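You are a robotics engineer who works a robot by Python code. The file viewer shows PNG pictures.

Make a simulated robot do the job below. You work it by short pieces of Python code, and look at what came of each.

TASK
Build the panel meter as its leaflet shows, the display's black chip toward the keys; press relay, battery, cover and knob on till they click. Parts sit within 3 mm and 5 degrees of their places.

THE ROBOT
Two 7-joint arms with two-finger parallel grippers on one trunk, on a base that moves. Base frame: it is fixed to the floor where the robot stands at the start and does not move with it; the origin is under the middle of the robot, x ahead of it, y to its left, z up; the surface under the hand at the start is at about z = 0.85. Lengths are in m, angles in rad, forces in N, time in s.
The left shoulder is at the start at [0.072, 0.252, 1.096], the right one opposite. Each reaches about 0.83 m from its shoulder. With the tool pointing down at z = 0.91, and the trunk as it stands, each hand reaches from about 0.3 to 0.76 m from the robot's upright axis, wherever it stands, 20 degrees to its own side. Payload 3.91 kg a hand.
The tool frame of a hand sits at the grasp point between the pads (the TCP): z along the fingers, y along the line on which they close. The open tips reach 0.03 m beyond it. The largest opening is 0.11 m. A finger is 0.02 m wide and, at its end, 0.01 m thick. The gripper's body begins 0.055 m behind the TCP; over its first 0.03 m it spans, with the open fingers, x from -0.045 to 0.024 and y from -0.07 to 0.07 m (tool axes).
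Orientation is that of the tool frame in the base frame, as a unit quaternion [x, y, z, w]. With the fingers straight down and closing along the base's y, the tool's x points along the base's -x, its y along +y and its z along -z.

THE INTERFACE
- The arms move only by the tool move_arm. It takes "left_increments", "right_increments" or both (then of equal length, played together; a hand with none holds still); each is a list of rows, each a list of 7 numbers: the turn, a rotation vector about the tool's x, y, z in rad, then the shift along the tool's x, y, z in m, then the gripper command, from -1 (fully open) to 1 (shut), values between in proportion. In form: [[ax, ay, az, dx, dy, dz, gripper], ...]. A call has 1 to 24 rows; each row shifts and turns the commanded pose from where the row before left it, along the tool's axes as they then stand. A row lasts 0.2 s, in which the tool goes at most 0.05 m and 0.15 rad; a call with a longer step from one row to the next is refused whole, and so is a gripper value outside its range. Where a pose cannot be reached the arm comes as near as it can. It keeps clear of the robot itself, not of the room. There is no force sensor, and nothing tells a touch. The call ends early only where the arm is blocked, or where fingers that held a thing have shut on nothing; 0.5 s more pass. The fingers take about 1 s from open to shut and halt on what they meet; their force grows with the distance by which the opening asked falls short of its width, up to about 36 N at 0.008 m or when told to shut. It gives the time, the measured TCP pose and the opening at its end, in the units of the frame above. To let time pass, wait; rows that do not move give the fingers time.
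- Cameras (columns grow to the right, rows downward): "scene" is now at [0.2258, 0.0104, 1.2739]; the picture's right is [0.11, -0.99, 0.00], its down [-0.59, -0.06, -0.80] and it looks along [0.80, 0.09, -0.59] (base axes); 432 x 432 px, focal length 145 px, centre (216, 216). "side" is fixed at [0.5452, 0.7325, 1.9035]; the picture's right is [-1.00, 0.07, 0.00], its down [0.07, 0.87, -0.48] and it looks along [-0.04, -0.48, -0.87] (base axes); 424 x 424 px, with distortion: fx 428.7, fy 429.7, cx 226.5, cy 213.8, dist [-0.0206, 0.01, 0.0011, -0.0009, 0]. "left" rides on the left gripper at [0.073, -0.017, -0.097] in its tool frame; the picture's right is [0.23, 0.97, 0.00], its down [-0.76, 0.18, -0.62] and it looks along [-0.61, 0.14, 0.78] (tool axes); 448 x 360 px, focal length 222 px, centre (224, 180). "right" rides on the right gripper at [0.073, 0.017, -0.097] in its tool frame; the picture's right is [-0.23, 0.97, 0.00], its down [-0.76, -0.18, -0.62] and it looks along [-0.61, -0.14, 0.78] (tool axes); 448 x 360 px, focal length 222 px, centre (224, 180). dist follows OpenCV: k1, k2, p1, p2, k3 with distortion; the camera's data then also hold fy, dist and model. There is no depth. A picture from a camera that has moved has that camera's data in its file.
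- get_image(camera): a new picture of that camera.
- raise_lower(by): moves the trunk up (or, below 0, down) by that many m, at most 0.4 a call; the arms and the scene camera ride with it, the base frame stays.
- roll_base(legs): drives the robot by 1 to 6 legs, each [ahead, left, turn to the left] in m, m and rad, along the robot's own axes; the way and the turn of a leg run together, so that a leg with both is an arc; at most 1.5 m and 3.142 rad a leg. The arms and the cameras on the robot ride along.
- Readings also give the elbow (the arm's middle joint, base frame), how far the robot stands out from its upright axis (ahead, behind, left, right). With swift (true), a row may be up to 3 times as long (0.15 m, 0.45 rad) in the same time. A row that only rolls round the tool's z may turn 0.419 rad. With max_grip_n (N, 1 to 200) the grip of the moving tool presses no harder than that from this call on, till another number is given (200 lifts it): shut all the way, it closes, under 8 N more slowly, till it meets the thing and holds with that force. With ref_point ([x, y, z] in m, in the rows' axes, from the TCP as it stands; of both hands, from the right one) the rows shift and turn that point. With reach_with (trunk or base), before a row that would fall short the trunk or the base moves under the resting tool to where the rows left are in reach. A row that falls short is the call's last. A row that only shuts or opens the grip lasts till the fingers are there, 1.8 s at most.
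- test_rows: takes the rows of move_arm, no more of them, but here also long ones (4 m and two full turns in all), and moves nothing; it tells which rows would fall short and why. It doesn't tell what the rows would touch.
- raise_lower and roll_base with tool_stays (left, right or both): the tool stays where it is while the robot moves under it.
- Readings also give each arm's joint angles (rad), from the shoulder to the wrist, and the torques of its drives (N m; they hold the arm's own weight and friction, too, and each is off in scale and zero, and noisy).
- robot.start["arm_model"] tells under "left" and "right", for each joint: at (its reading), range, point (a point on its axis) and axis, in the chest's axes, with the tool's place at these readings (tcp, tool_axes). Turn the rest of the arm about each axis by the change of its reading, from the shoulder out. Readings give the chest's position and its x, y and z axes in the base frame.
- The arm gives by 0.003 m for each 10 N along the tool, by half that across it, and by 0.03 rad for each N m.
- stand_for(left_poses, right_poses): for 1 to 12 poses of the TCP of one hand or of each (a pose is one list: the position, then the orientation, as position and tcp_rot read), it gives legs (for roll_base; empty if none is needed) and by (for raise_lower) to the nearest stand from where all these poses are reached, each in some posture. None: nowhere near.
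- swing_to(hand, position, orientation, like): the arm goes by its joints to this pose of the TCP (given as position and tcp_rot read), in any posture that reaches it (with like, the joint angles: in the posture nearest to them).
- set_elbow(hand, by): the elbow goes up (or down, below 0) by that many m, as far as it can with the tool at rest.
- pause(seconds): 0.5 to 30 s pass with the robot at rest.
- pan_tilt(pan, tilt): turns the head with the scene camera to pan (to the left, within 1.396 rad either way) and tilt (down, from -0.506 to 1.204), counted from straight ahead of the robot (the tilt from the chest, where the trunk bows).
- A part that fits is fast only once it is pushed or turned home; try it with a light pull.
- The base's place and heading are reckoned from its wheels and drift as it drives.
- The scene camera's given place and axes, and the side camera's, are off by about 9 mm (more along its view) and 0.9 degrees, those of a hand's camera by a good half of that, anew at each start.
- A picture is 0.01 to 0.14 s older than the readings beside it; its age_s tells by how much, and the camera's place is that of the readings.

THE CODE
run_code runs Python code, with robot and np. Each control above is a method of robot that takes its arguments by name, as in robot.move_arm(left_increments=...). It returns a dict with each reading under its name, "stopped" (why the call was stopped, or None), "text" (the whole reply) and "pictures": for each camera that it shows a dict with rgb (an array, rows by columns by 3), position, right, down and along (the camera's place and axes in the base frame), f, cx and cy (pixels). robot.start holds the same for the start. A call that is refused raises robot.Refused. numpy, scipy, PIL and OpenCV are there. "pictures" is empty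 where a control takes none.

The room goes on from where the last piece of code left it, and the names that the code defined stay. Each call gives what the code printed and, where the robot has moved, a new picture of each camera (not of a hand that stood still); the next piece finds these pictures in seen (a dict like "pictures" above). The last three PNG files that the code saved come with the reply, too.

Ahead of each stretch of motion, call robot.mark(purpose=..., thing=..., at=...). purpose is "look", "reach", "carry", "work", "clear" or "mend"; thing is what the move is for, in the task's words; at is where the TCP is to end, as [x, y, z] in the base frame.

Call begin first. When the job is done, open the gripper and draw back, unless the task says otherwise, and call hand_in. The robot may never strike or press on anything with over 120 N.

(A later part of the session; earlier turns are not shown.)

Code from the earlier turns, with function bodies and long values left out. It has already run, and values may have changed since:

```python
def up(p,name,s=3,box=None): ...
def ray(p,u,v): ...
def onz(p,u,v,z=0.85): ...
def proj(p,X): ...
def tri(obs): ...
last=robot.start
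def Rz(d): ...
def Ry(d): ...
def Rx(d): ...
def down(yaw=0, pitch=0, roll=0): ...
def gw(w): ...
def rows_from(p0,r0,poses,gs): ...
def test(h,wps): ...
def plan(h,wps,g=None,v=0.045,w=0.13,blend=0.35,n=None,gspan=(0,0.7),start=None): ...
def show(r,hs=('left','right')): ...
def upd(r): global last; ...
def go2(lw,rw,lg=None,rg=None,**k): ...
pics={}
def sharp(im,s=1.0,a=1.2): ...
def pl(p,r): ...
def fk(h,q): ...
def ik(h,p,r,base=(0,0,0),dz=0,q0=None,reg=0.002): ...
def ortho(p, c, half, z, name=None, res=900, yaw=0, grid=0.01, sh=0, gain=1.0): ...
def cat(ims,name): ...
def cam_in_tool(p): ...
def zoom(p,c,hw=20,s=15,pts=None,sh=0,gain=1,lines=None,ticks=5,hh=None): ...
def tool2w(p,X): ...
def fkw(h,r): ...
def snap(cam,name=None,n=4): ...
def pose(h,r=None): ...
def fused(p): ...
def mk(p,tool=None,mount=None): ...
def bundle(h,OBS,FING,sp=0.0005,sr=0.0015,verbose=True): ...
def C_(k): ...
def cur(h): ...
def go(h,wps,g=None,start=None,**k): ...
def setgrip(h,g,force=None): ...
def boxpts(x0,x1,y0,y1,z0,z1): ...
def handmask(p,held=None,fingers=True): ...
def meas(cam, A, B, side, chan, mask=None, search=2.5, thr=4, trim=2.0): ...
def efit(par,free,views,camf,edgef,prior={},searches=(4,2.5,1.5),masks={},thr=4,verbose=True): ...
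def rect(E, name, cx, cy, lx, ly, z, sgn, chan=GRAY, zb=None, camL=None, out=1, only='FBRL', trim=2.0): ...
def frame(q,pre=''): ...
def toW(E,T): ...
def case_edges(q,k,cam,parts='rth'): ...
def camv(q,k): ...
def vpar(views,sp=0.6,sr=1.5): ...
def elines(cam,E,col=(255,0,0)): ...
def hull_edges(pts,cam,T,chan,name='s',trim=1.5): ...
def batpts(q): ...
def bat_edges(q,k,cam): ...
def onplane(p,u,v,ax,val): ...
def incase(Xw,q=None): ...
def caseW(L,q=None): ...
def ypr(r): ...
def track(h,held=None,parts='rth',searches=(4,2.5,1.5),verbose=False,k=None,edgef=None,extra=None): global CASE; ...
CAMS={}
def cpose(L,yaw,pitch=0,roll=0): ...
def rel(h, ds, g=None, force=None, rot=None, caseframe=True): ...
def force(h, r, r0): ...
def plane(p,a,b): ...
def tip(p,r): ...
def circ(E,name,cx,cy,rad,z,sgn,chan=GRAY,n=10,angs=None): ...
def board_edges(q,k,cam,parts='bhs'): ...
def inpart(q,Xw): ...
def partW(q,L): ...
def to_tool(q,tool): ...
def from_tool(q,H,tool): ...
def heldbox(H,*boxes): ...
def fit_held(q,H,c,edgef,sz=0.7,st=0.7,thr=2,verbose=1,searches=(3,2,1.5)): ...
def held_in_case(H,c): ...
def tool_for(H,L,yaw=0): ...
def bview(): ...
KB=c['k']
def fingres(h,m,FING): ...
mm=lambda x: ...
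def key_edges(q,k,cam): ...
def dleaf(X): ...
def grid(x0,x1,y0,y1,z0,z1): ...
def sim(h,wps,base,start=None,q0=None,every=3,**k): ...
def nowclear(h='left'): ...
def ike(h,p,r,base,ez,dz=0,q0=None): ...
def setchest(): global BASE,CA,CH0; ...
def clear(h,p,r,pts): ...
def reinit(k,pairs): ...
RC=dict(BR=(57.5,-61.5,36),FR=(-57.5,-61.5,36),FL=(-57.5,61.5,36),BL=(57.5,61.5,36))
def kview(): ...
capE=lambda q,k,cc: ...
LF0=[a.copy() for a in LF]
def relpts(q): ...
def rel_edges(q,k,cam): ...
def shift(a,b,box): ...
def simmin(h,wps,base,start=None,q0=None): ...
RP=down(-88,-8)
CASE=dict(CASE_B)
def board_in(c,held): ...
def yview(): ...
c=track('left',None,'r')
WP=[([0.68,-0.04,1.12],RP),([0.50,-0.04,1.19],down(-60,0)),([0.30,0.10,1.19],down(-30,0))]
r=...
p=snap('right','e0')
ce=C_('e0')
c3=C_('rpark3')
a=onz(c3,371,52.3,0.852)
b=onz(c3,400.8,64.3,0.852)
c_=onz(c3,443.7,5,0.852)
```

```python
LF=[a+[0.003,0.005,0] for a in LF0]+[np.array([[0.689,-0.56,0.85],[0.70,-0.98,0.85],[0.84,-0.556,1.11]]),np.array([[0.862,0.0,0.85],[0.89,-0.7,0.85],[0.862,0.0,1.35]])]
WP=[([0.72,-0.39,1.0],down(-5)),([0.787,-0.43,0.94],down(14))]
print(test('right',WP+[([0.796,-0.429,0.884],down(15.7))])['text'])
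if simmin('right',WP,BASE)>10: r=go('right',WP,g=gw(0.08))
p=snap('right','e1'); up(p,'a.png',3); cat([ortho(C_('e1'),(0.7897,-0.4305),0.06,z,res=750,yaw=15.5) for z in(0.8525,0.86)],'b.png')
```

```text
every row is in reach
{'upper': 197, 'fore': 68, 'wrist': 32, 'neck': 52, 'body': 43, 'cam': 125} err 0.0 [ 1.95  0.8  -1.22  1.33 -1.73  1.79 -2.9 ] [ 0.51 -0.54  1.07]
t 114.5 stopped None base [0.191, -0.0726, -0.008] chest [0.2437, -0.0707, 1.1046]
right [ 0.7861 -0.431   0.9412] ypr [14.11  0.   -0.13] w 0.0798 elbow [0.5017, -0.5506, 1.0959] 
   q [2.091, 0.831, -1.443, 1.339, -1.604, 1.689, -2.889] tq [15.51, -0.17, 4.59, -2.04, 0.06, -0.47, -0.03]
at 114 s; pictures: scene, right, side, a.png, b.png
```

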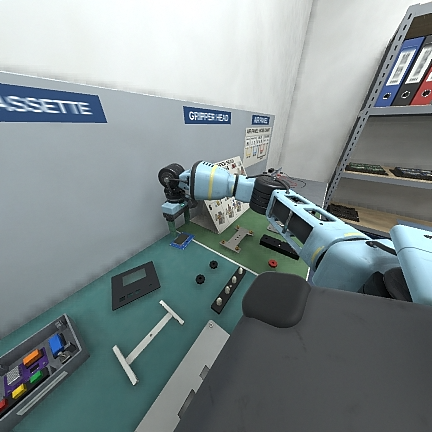

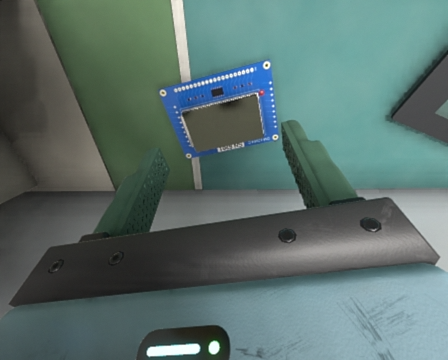

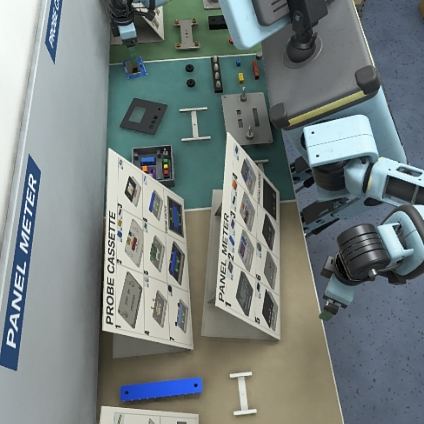

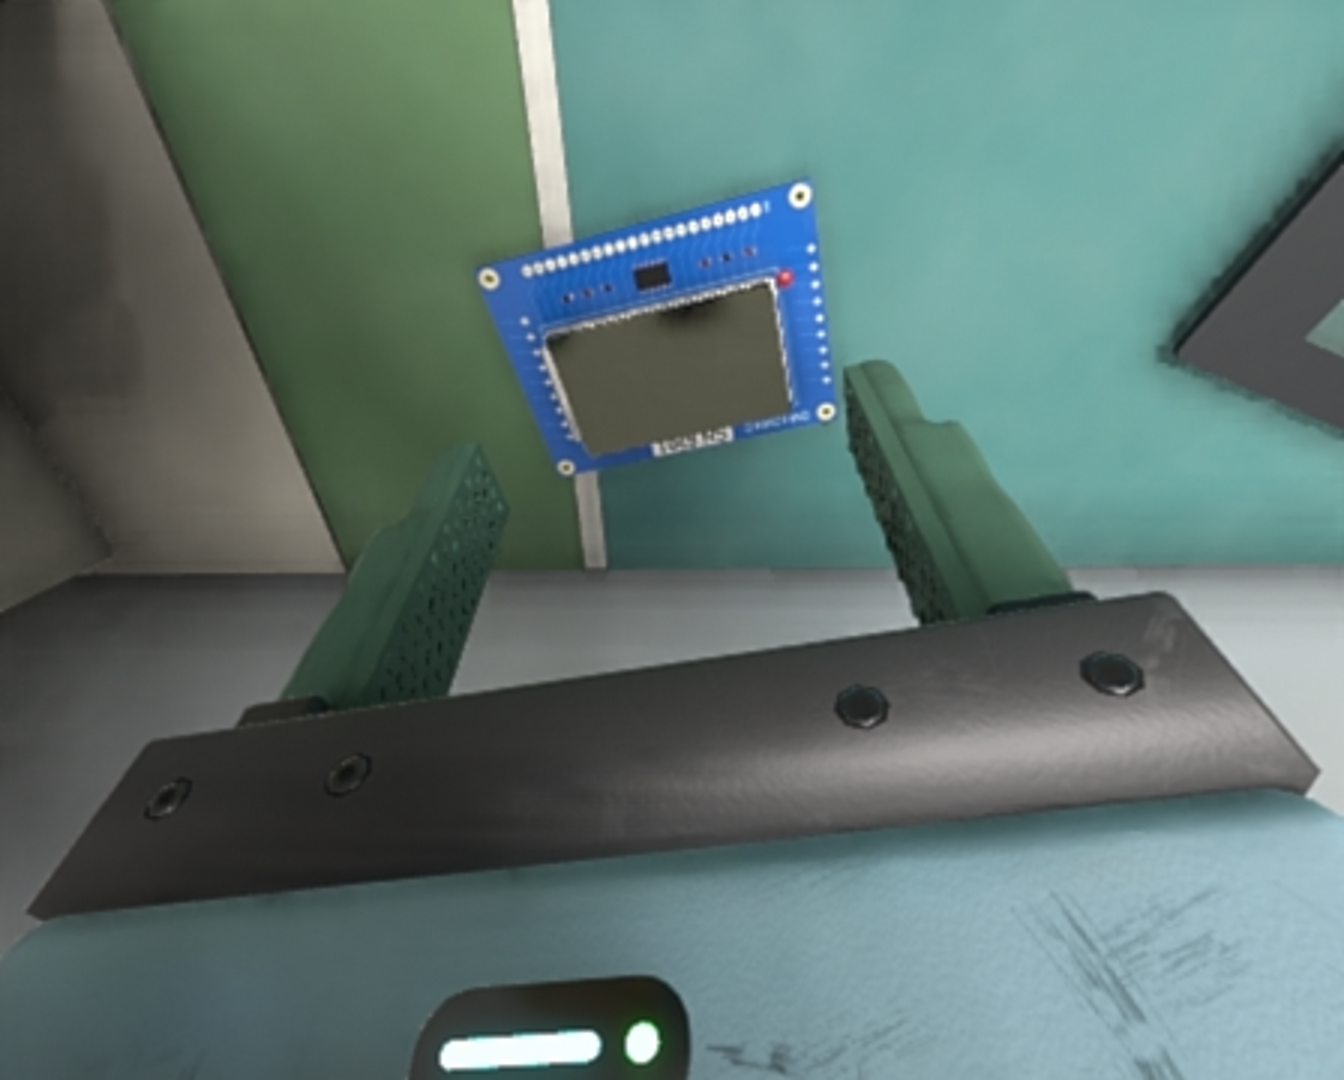

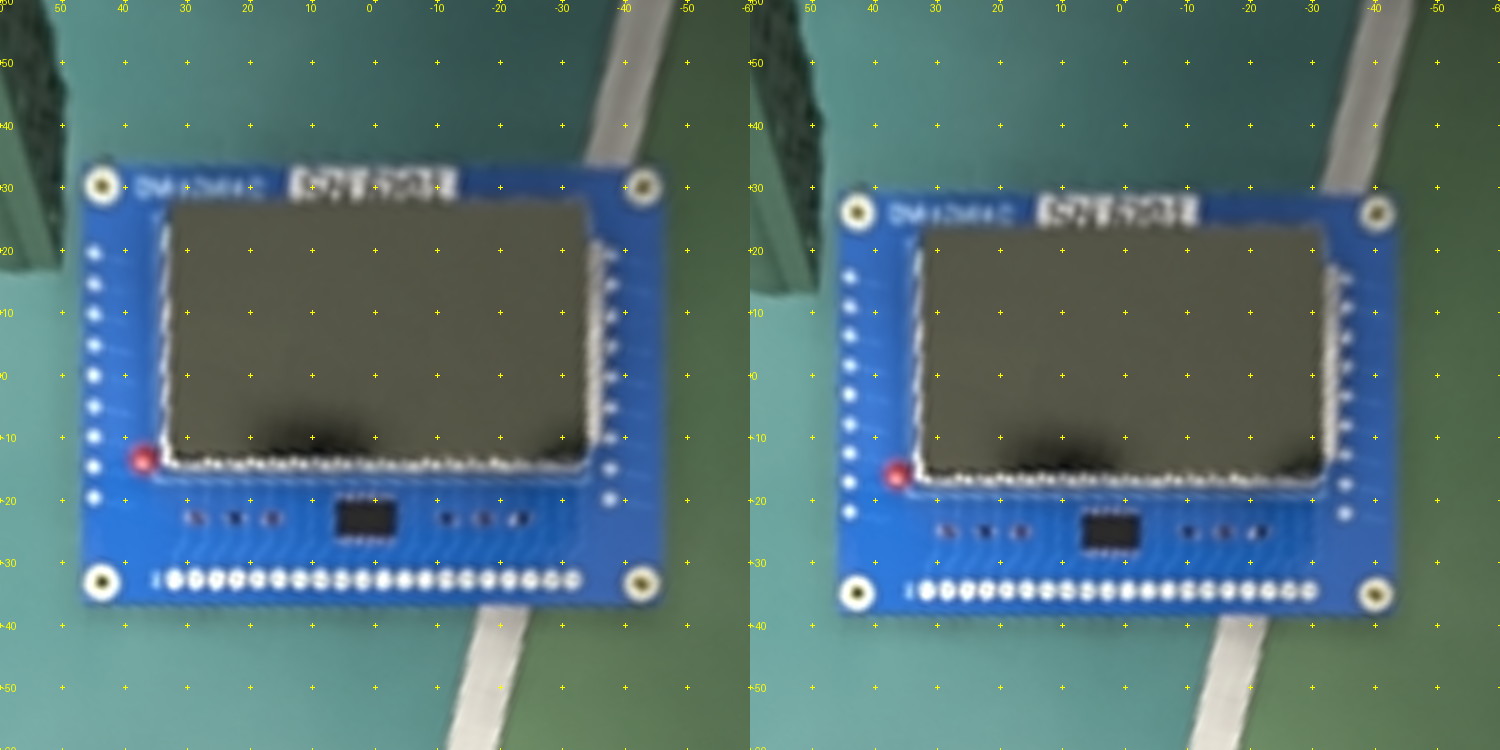

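```python
BLU=(-0.3,-0.7,1)
def disp_edges(q,k,cam):
    T=frame(q); cl=T[1].T@(cam['position']-T[0])*1000; E={}
    rect(E,'b',0,0,q['lx'],q['ly'],q['t'],1,BLU,zb=0,camL=cl,trim=3)
    rect(E,'g',q['sx'],q['sy'],q['slx'],q['sly'],q['sz'],-1,(0,0,1),trim=3)
    return toW(E,T)
X=np.array([789.7,-430.5,0])+Rz(15.5).apply([-1.6,0.4,0])
DQ=dict(x=X[0],y=X[1],z=850.85,yaw=15.4,lx=70,ly=93,t=1.6,sx=5,sy=0,slx=40,sly=65,sz=7)
vs=['e1','rpark3']; pr=vpar(vs,0.6); pr.update(rpark3_x=(0,5),rpark3_y=(10,5),rpark3_c=(0,6),rpark3_z=(0,1.5)); q=dict(DQ); q.update({n:v[0] for n,v in pr.items()}); q['rpark3_x']=-1
MK={k:handmask(pics[k]) for k in vs}; pr.update(t=(1.6,0.1),z=(850.85,0.5))
q=efit(q,list(DQ)+list(vpar(vs)),vs,camv,disp_edges,pr,searches=(3,2,1.5),masks=MK,verbose=2); QD=q; DQ={n:q[n] for n in DQ}
cat([zoom(pics['e1'],(218,110),64,8,hh=54,sh=0.8),zoom(pics['rpark3'],(406,35),42,7,hh=35,lines=elines(camv(q,'rpark3'),disp_edges(q,'',camv(q,'rpark3'))))],'a.png')
```

```text
e1:bF n56 -0.09; e1:bB n31 -0.19; e1:bR n35 0.00; e1:bL n27 -0.01; e1:gF n36 -0.09; e1:gB n30 -0.05; e1:gR n19 -0.00; e1:gL n20 -0.10; rpark3:bF n30 0.20; rpark3:bB n24 0.39; rpark3:bR n15 -0.10; rpark3:gF n26 0.09; rpark3:gB n25 0.19; rpark3:gR n8 0.10; rpark3:gL n9 0.11; 
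x=788.55(0.71) y=-430.46(0.62) z=850.69(0.53) yaw=15.27(0.11) lx=70.61(0.33) ly=93.79(0.42) t=1.65(0.11) sx=5.74(0.29) sy=-0.25(0.10) slx=40.39(0.24) sly=64.78(0.36) sz=8.21(0.58) e1_x=-0.02(0.60) e1_y=-0.01(0.60) e1_z=0.51(0.73) e1_a=0.00(1.46) e1_b=-0.72(1.71) e1_c=0.04(1.47) rpark3_x=1.24(1.49) rpark3_y=10.91(1.33) rpark3_z=-1.42(1.76) rpark3_a=-0.56(1.60) rpark3_b=1.77(2.58) rpark3_c=-0.73(3.46) | n 405 medres px 0.11
at 114 s; pictures: a.png
```

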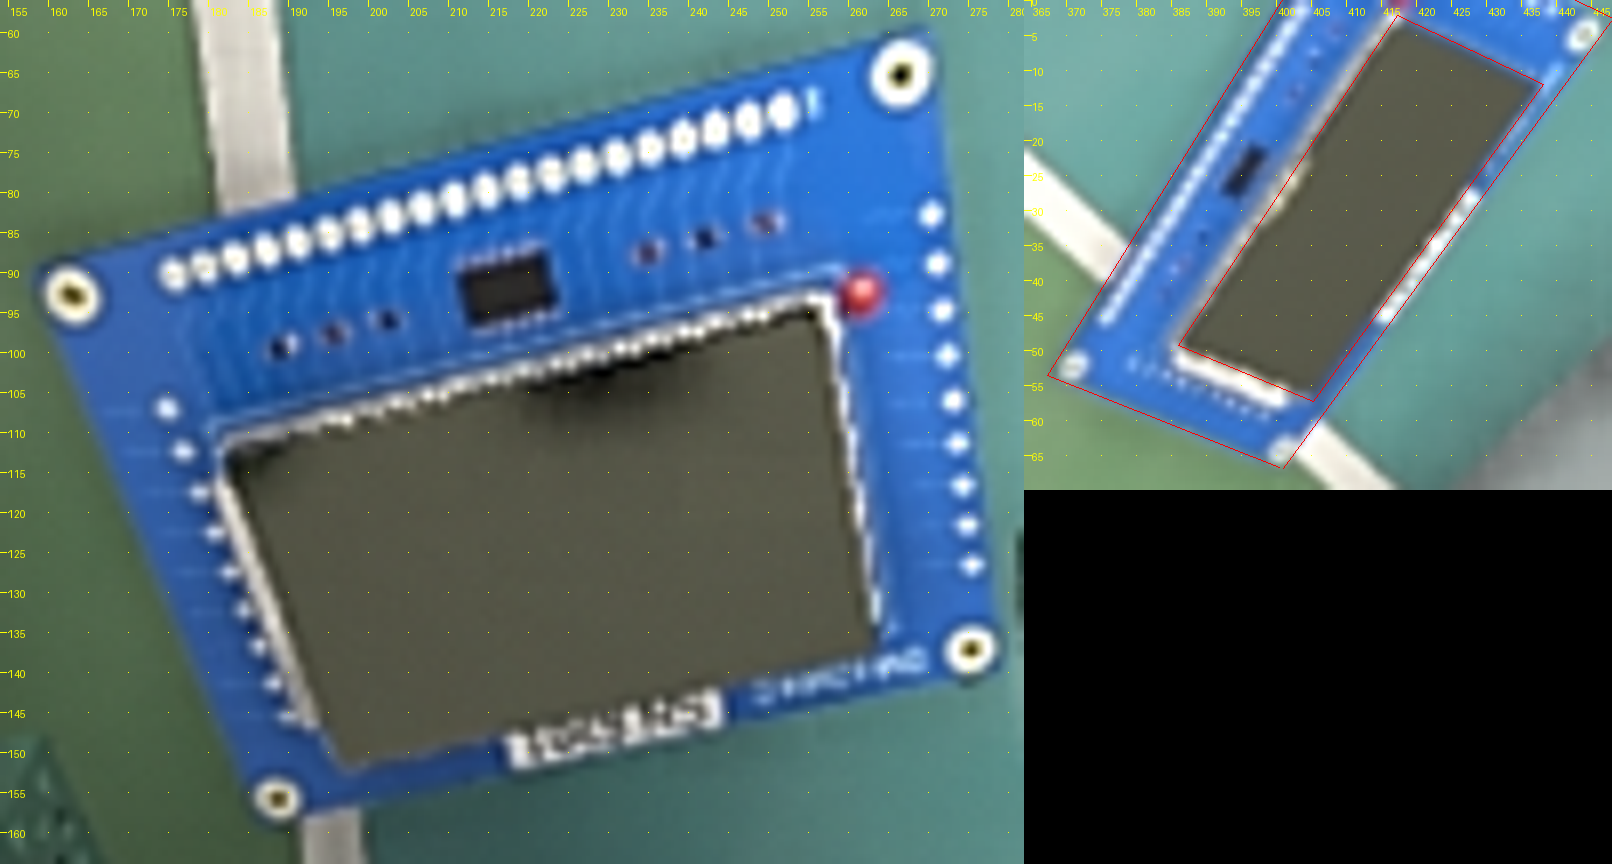

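```python
RD=down(DQ['yaw'])
WP=[tip(partW(DQ,[4,0,18]),RD),tip(partW(DQ,[4.5,0,3.8]),RD)]
r=go('right',WP,start=camv(QD,'e1')['tcp'],v=0.018); nowclear('right')
def fit1(Q,k,edgef,thr=4,fingers=True,searches=(4,2.5,1.5)):
    pr=vpar([k],0.7); q=dict(Q); q.update({n:0 for n in pr})
    q=efit(q,['x','y','yaw',k+'_z',k+'_a',k+'_b'],[k],camv,edgef,pr,searches=searches,masks={k:handmask(pics[k],fingers=fingers)},thr=thr)
    t,rr=camv(q,k)['tcp']; print('tip in part',inpart(q,t+rr.apply([0,0,0.03])).round(2),(ypr(rr)-[q['yaw'],0,0]).round(2)); return q
p=snap('right','e2'); q=fit1(DQ,'e2',disp_edges)
zoom(p,(222,135),90,6,hh=68,lines=elines(camv(q,'e2'),disp_edges(q,'',camv(q,'e2')))).save('a.png')
```

```text
t 115.9 stopped None base [0.191, -0.0726, -0.008] chest [0.2437, -0.0707, 1.1045]
right [ 0.7939 -0.43    0.8844] ypr [15.12  0.15 -0.02] w 0.0798 elbow [0.5098, -0.5458, 1.0705] 
   q [1.997, 0.808, -1.463, 1.299, -1.648, 1.587, -2.925] tq [15.53, 1.45, 4.53, -1.07, 0.09, -0.45, -0.1]
{'upper': 198, 'fore': 50, 'wrist': 24, 'neck': 44, 'body': 35, 'cam': 108}
x=787.92(0.05) y=-430.49(0.07) yaw=15.28(0.06) e2_z=0.22(0.09) e2_a=0.98(1.65) e2_b=-0.33(1.30) | n 281 medres px 0.20
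tip in part [ 5.88 -0.87  4.16] [-0.19  0.06  0.04]
at 116 s; pictures: scene, right, side, a.png
```

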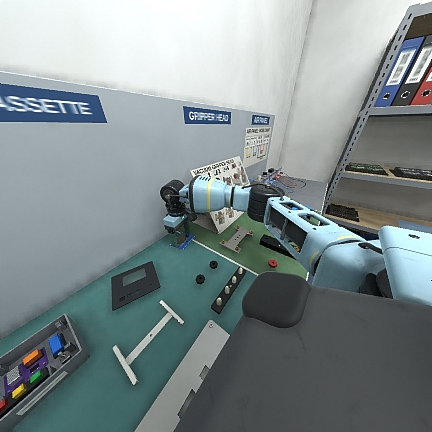

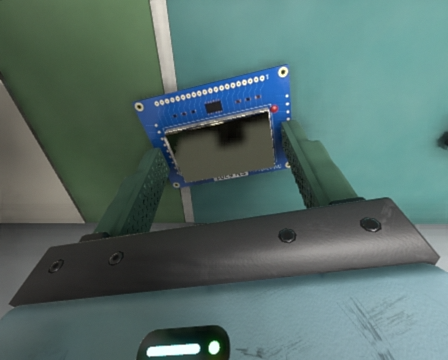

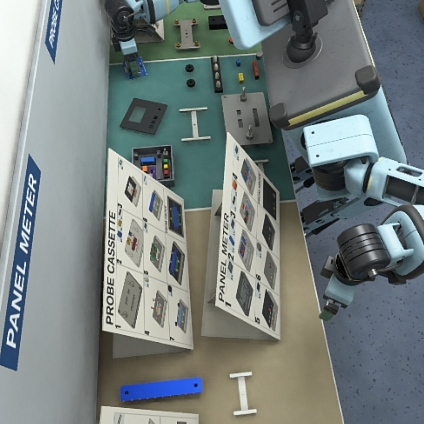

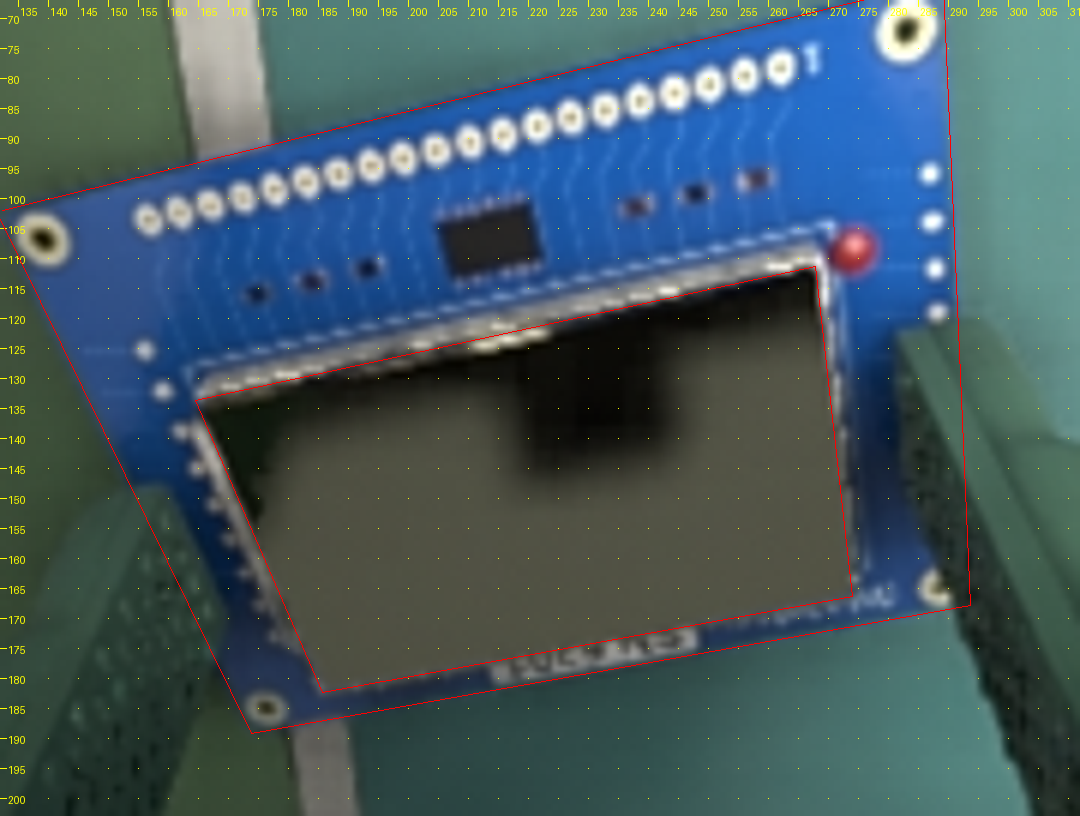

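```python
rel('right',[[-0.5,0.5,-1.2]],caseframe=False)
setgrip('right',1,force=22)
p=snap('right','e3'); q=fit1(q,'e3',disp_edges); HD=to_tool(q,camv(q,'e3')['tcp'])
CASE.update(x=715.5,y=3.5,yaw=2.2,z=850.85)
robot.mark(purpose='carry',thing='display',at=list(map(float,tool_for(HD,[16,0,25])[0])))
t0,r0=fused(p)
WP=[(t0+[-0.005,0.005,0.05],r0),([0.75,-0.2,0.985],down(6)),tool_for(HD,[14,-4,95])]
if 0.06<last['right_gripper_width']<0.07 and simmin('right',WP,BASE)>10: r=go('right',WP)
p=snap('right','e4'); up(p,'a.png',3)
```

```text
t 116.4 stopped None base [0.191, -0.0726, -0.008] chest [0.2437, -0.0707, 1.1045]
right [ 0.7936 -0.4295  0.8839] ypr [15.06  0.08 -0.03] w 0.0798 elbow [0.5038, -0.5462, 1.0707] 
   q [1.995, 0.81, -1.463, 1.304, -1.649, 1.585, -2.92] tq [15.35, 1.18, 4.45, -1.61, 0.06, -0.35, -0.08]
t 117.4 stopped None base [0.191, -0.0726, -0.008] chest [0.2437, -0.0707, 1.1045]
right [ 0.7935 -0.4293  0.8839] ypr [15.12  0.08 -0.09] w 0.0685 elbow [0.5082, -0.5458, 1.0685] 
   q [1.995, 0.81, -1.463, 1.306, -1.649, 1.585, -2.92] tq [15.49, 1.18, 4.42, -1.58, 0.12, -0.34, -0.12]
x=788.08(0.05) y=-429.08(0.07) yaw=15.08(0.06) e3_z=0.62(0.10) e3_a=-0.38(1.44) e3_b=-0.59(1.36) | n 239 medres px 0.23
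tip in part [ 5.19 -1.34  3.41] [-0.02  0.02 -0.1 ]
{'upper': 189, 'fore': 54, 'wrist': 26, 'neck': 46, 'body': 36, 'cam': 111} err 0.0 [ 2.18 -0.08 -1.44  1.08 -1.56  1.72 -2.02] [ 0.59 -0.27  1.12]
t 120.4 stopped None base [0.191, -0.0726, -0.008] chest [0.2437, -0.0709, 1.105]
right [ 0.736  -0.003   0.9784] ypr [ 2.47 -0.33  0.13] w 0.0685 elbow [0.5908, -0.271, 1.1226] 
   q [2.182, -0.073, -1.454, 1.094, -1.55, 1.703, -2.018] tq [16.34, 1.16, 4.27, -2.09, 0.09, -0.42, -0.06]
at 120 s; pictures: scene, right, side, a.png
```

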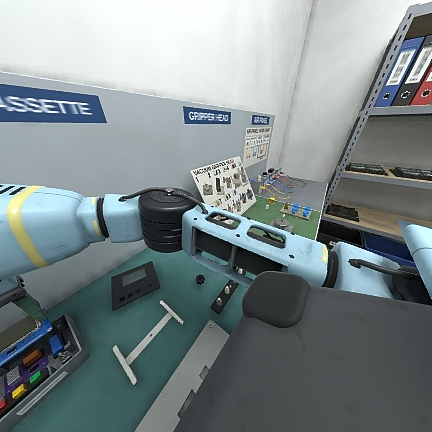

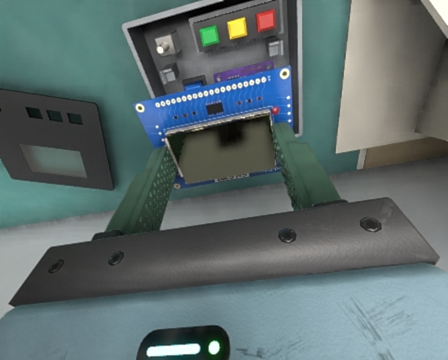

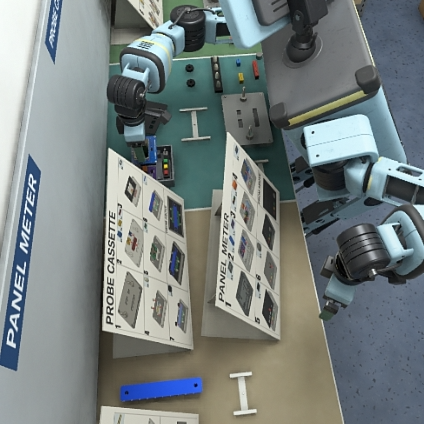

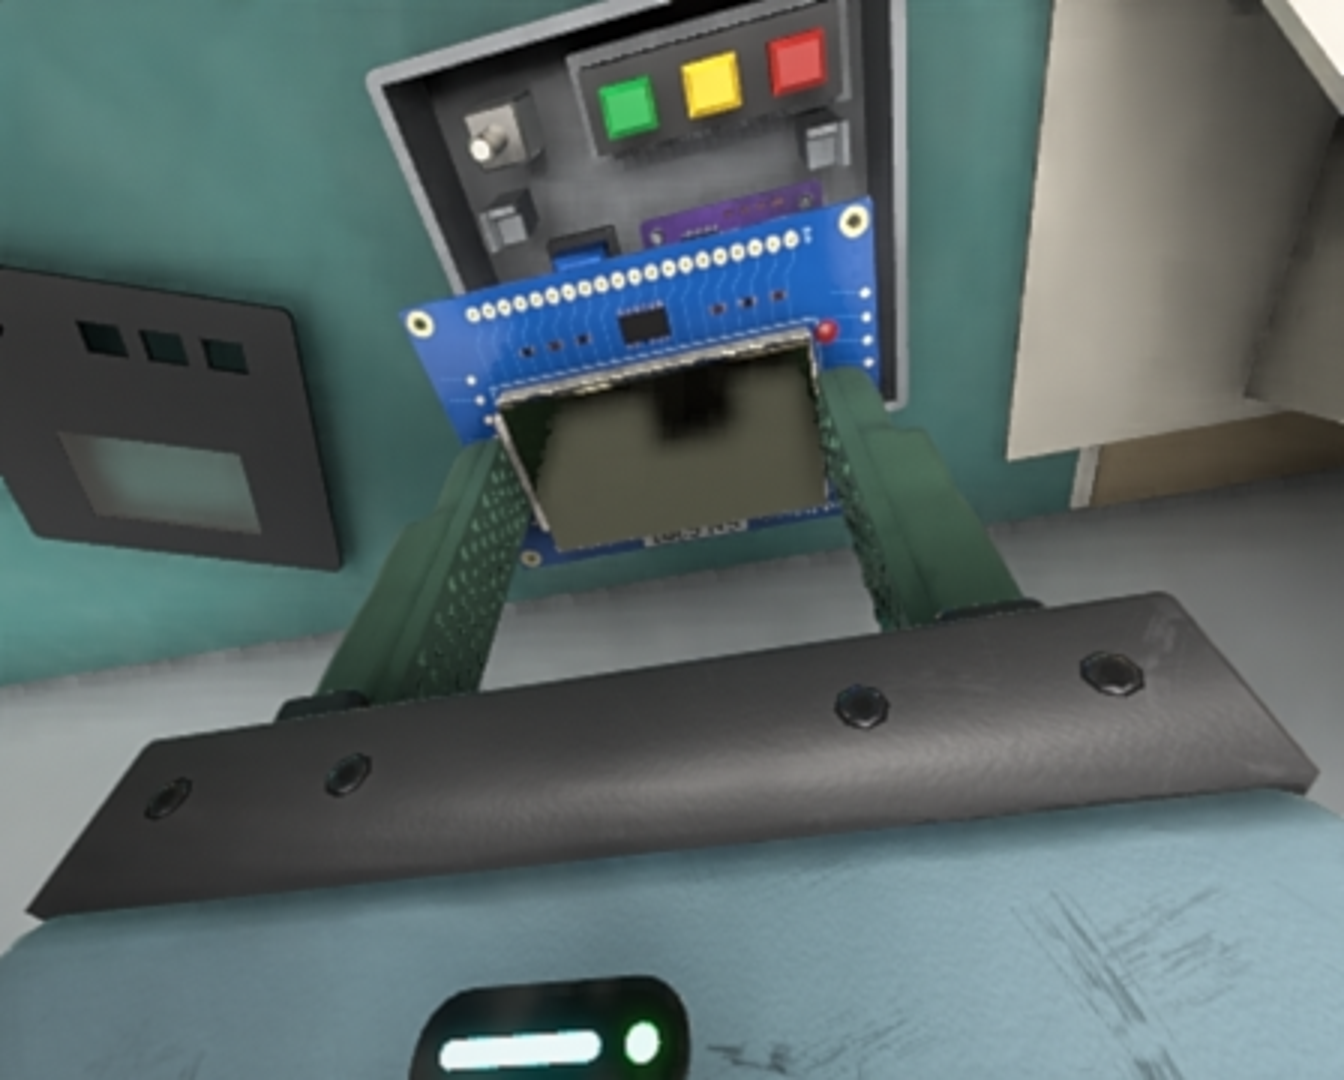

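```python
vs=['e1','e2']; pr=vpar(vs,0.7); q=dict(DQ); q.update({n:0 for n in pr}); q.update(lx=70.1,ly=93.1); pr.update(sz=(8.2,0.5))
q=efit(q,['x','y','z','yaw','sx','sy','slx','sly','sz']+list(vpar(vs)),vs,camv,disp_edges,pr,searches=(3,2,1.5),masks={k:handmask(pics[k]) for k in vs}); DQ={n:q[n] for n in DQ}
reinit('e4',[(RC['FR'],(374/3,80/3)),(RC['BL'],(900/3,404/3))])
HDB=heldbox(HD,(-36,36,-47.5,47.5,0,2))
c=track('right',HDB,'r',k='e4')
HD,q=fit_held(DQ,HD,c,disp_edges,sz=1.5,st=1.0,thr=4); print(HD[0]); held_in_case(HD,c)
r=go('right',[tool_for(HD,[16,0,75]),tool_for(HD,[16,0,48])],start=c['tcp'],v=0.02)
def dview():
    c=track('right',HDB,'r'); L,q=held_in_case(HD,c)
    G=[(proj(c,caseW([[16-35,s*36,25],[16-35,s*46.5,25],[16-25,s*46.5,25]])),(255,0,0)) for s in(1,-1)]
    cat([zoom(c,proj(c,caseW([-17,s*45,27]))[0],24,14,gain=1.4,lines=G,sh=0.6) for s in(-1,1)],'a.png'); return c,L,q
c,L,q=dview()
```

```text
x=787.81(0.58) y=-430.48(0.50) z=851.36(0.51) yaw=15.27(0.08) sx=5.70(0.22) sy=-0.25(0.08) slx=40.39(0.14) sly=64.58(0.20) sz=8.13(0.40) e1_x=-0.32(0.58) e1_y=-0.03(0.50) e1_z=-0.02(0.50) e1_a=0.05(1.40) e1_b=-1.46(2.10) e1_c=0.18(1.26) e2_x=0.32(0.58) e2_y=0.03(0.50) e2_z=0.02(0.50) e2_a=0.87(1.59) e2_b=-1.48(1.78) e2_c=-0.18(1.26) | n 548 medres px 0.10
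case was 715.5 3.5 2.2 now [716.0567   3.2577] 2.124515138812729
x=715.65(0.13) y=3.39(0.17) yaw=2.40(0.05) e4_z=-0.23(0.11) e4_a=0.18(1.51) e4_b=0.23(1.45) | n 277 medres px 0.10
e4 tool in case [ 19.96  -7.12 127.66] ypr [ 0.11 -0.27  0.14]
x=730.15(0.06) y=-1.49(0.05) z=946.22(0.11) yaw=2.60(0.10) pit=0.15(0.12) rol=0.42(0.24) | n 235 medres px 0.19
[0.0058 0.0016 0.0323]
part in case [14.28 -5.48 95.37] yaw 0.20 pit 0.15 rol 0.42
t 121.5 stopped None base [0.191, -0.0726, -0.008] chest [0.2437, -0.0707, 1.105]
right [0.7363 0.0035 0.9333] ypr [ 1.96 -0.48 -0.23] w 0.0685 elbow [0.5848, -0.2657, 1.1037] 
   q [2.114, -0.086, -1.501, 1.094, -1.597, 1.639, -2.004] tq [16.45, 0.86, 4.15, -1.76, 0.13, -0.42, -0.11]
x=714.94(0.06) y=3.57(0.11) yaw=2.38(0.04) r123_z=-0.52(0.07) r123_a=0.51(1.61) r123_b=0.13(1.21) | n 347 medres px 0.10
r123 tool in case [21.51 -1.1  81.62] ypr [-0.41 -0.5  -0.22]
part in case [15.98  0.38 49.29] yaw -0.32 pit -0.08 rol 0.05
at 121 s; pictures: scene, right, side, a.png
```

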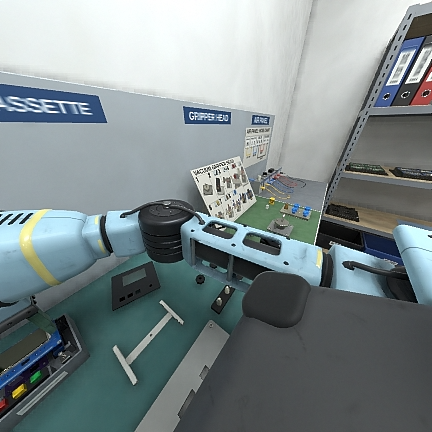

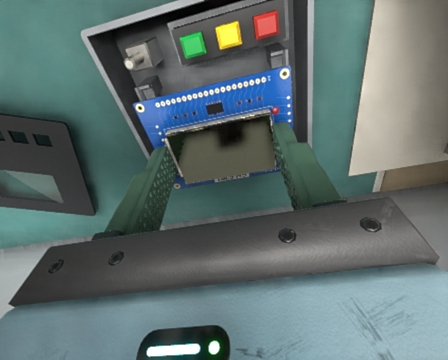

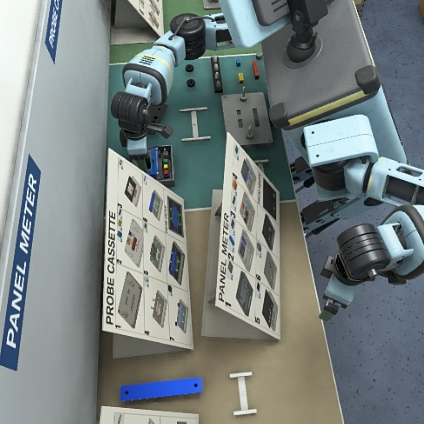

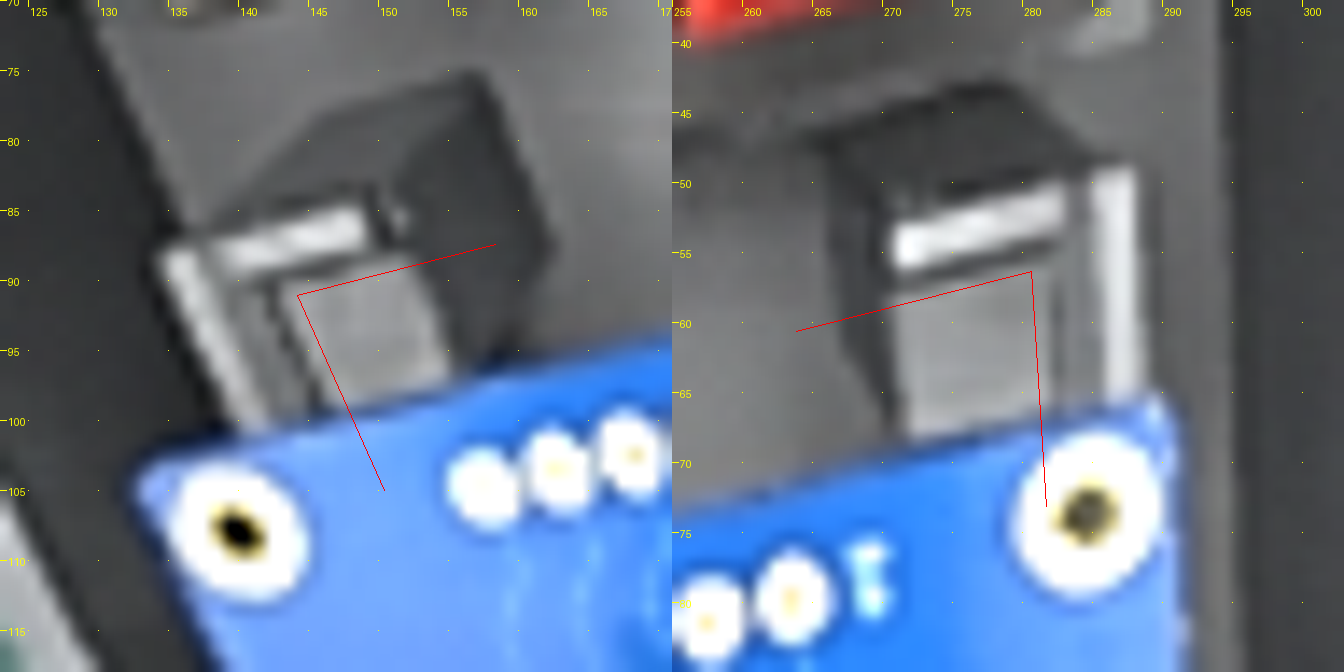

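```python
rel('right',[[0,-0.3,-6],[0,0,-7],[0,0,-5.5]],rot=[0,0,0.2])
c,L,q=dview()
```

```text
t 122.5 stopped None base [0.191, -0.0726, -0.008] chest [0.2437, -0.0707, 1.105]
right [0.7353 0.0038 0.9131] ypr [ 1.91 -0.49 -0.23] w 0.0685 elbow [0.5903, -0.2672, 1.0898] 
   q [2.084, -0.084, -1.52, 1.101, -1.616, 1.611, -1.998] tq [16.44, 0.6, 4.09, -1.87, 0.08, -0.44, -0.04]
x=714.92(0.03) y=3.24(0.07) yaw=2.33(0.03) r124_z=-0.09(0.03) r124_a=0.24(1.23) r124_b=-1.01(0.72) | n 487 medres px 0.10
r124 tool in case [20.54 -0.42 62.05] ypr [-0.39 -0.53 -0.26]
part in case [15.02  1.04 29.72] yaw -0.30 pit -0.11 rol 0.01
at 122 s; pictures: scene, right, side, a.png
```

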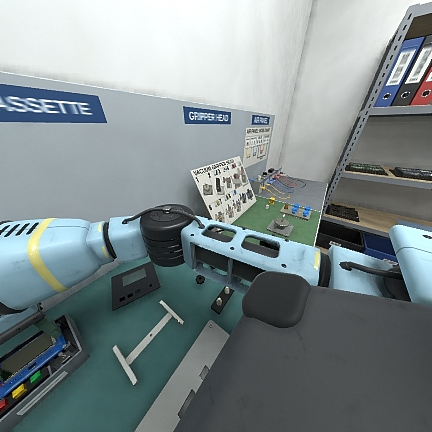

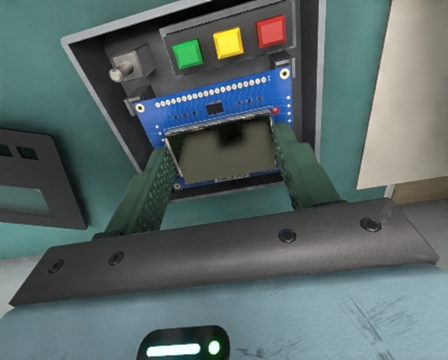

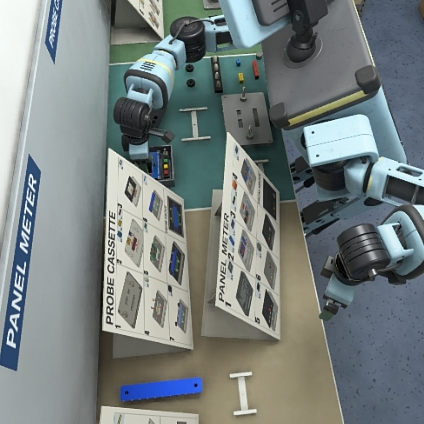

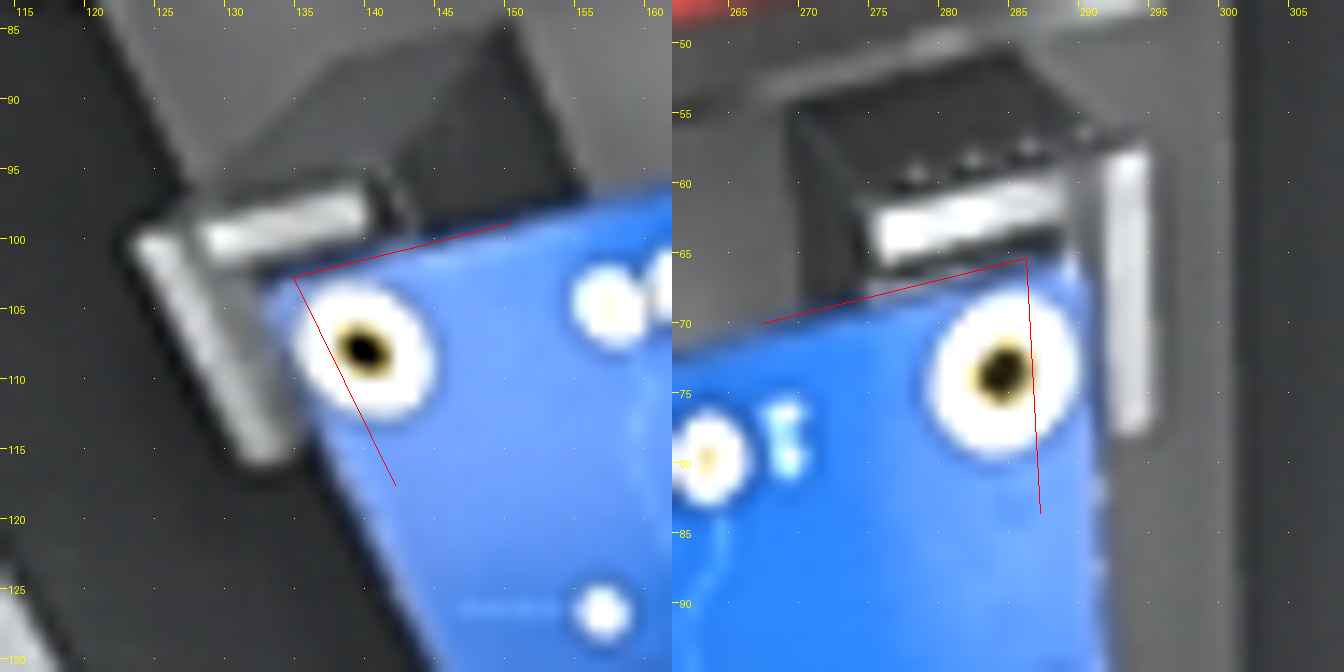

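```python
ref=dict(last)
rel('right',[[0.8,-0.9,-1.0],[0,0,-1.2]])
c,L,q=dview(); print(force('right',last,ref))
if abs(L[0]-16)<0.6 and abs(L[1])<0.6:
    rel('right',[[0,0,-1.7],[0,0,-1.8]]); c,L,q=dview(); print(force('right',last,ref))
```

```text
t 123.2 stopped None base [0.191, -0.0726, -0.008] chest [0.2437, -0.0707, 1.105]
right [0.7361 0.003  0.9109] ypr [ 1.97 -0.45 -0.26] w 0.0685 elbow [0.5883, -0.2683, 1.0908] 
   q [2.08, -0.082, -1.522, 1.101, -1.618, 1.609, -2.002] tq [16.36, 0.26, 3.81, -2.16, 0.05, -0.5, -0.05]
x=714.26(0.03) y=3.92(0.06) yaw=2.43(0.03) r125_z=0.79(0.03) r125_a=0.10(1.21) r125_b=-1.05(0.71) | n 488 medres px 0.10
r125 tool in case [21.47 -1.65 60.45] ypr [-0.41 -0.53 -0.26]
part in case [15.95 -0.19 28.11] yaw -0.32 pit -0.11 rol 0.01
[-0.3232 -0.2294  0.6924]
t 123.8 stopped None base [0.1911, -0.0726, -0.008] chest [0.2435, -0.0708, 1.105]
right [0.7373 0.0032 0.9086] ypr [ 2.06 -0.43 -0.07] w 0.0685 elbow [0.5899, -0.2677, 1.0884] 
   q [2.077, -0.082, -1.524, 1.1, -1.618, 1.604, -2.004] tq [14.36, -0.05, 3.27, -2.47, 0.13, -0.37, -0.1]
x=715.47(0.03) y=3.78(0.07) yaw=2.44(0.03) r126_z=0.25(0.03) r126_a=-1.35(1.49) r126_b=-0.87(0.70) | n 493 medres px 0.10
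r126 tool in case [21.56 -1.64 57.97] ypr [-0.39 -0.46 -0.16]
part in case [16.01 -0.13 25.65] yaw -0.30 pit -0.05 rol 0.11
[ 0.1875 -0.0322  3.6774]
at 124 s; pictures: scene, right, side, a.png
```

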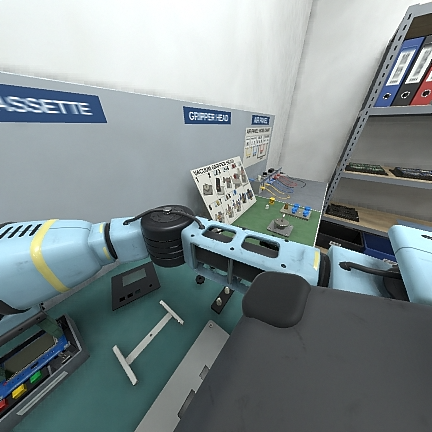

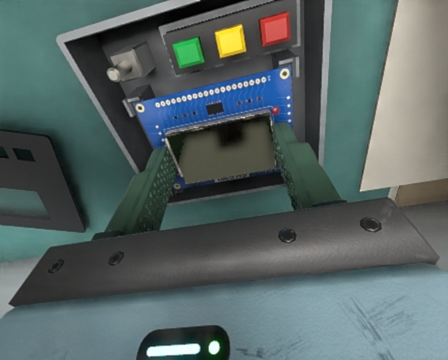

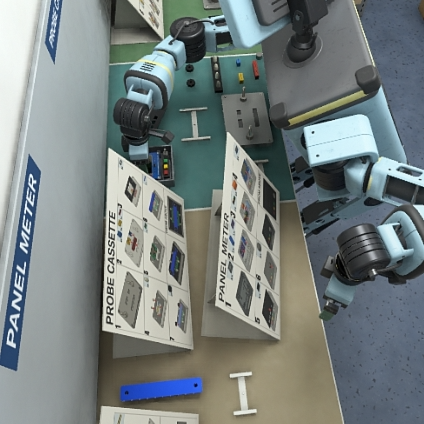

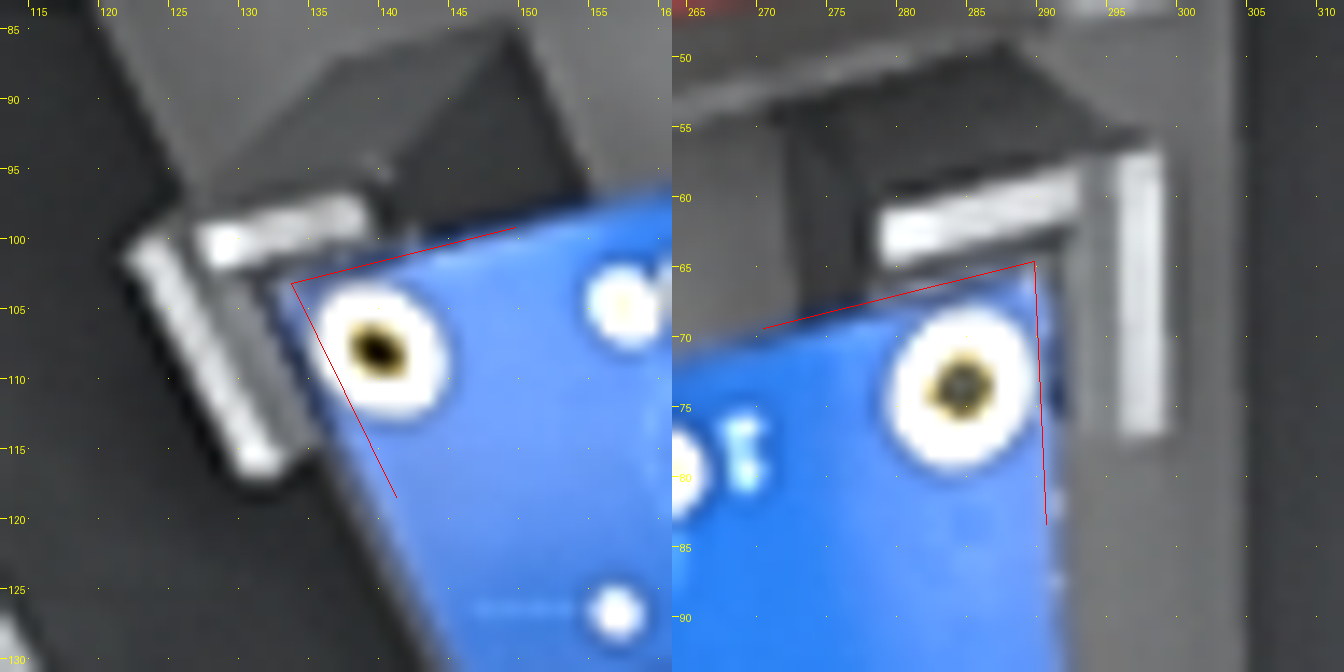

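```python
robot.mark(purpose='clear',thing='display',at=list(map(float,caseW([18,-10,130]))))
setgrip('right',gw(0.077),force=200)
r=rel('right',[[0,0,10],[0,0,30],[-3,-8,32]])
c=track('right',None,'r')
q=dict(DQ); X=caseW([16,0,25.5])*1000; q.update(x=X[0],y=X[1],z=X[2],yaw=CASE['yaw'],pit=0,rol=0)
q=efit(q,['x','y','z','yaw','pit','rol'],['h'],lambda q,k:c,disp_edges,dict(z=2,pit=2,rol=2),masks={'h':handmask(c)}); print(incase(frame(q)[0]))
up(c,'a.png',3)
cat([zoom(pics['e0'],(355,105),62,7,gain=1.6,sh=0.8),zoom(pics['r5'],(405,152),44,7,hh=55,gain=1.6,sh=0.8)],'b.png')
cat([zoom(pics['r126'],(45,180),46,8,hh=56,gain=2,sh=0.8),zoom(pics['r6'],(328,168),56,8,hh=45,gain=1.8,sh=0.8)],'c.png')
```

```text
t 124.4 stopped None base [0.191, -0.0726, -0.008] chest [0.2435, -0.0707, 1.105]
right [0.7371 0.0035 0.9083] ypr [ 2.06 -0.6  -0.36] w 0.0771 elbow [0.5858, -0.268, 1.088] 
   q [2.077, -0.084, -1.525, 1.1, -1.621, 1.606, -2.002] tq [15.9, 0.35, 3.57, -1.32, 0.08, -0.37, -0.03]
t 125.7 stopped None base [0.1911, -0.0726, -0.008] chest [0.2437, -0.0706, 1.105]
right [ 0.7355 -0.0046  0.9792] ypr [ 2.   -0.62 -0.46] w 0.0771 elbow [0.5894, -0.2722, 1.1258] 
   q [2.185, -0.07, -1.457, 1.103, -1.553, 1.709, -2.004] tq [16.39, 0.35, 3.73, -2.38, 0.08, -0.29, -0.11]
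x=715.42(0.11) y=3.64(0.15) yaw=2.37(0.04) r127_z=0.06(0.06) r127_a=0.02(1.36) r127_b=-0.05(1.08) | n 439 medres px 0.10
r127 tool in case [ 19.61  -9.06 128.1 ] ypr [-0.37 -0.63 -0.49]
x=731.45(0.07) y=3.67(0.05) z=877.59(0.18) yaw=2.64(0.10) pit=0.15(0.22) rol=0.68(0.31) | n 255 medres px 0.11
[16.0189 -0.6343 26.7371]
at 126 s; pictures: scene, right, side, a.png, b.png, c.png
```

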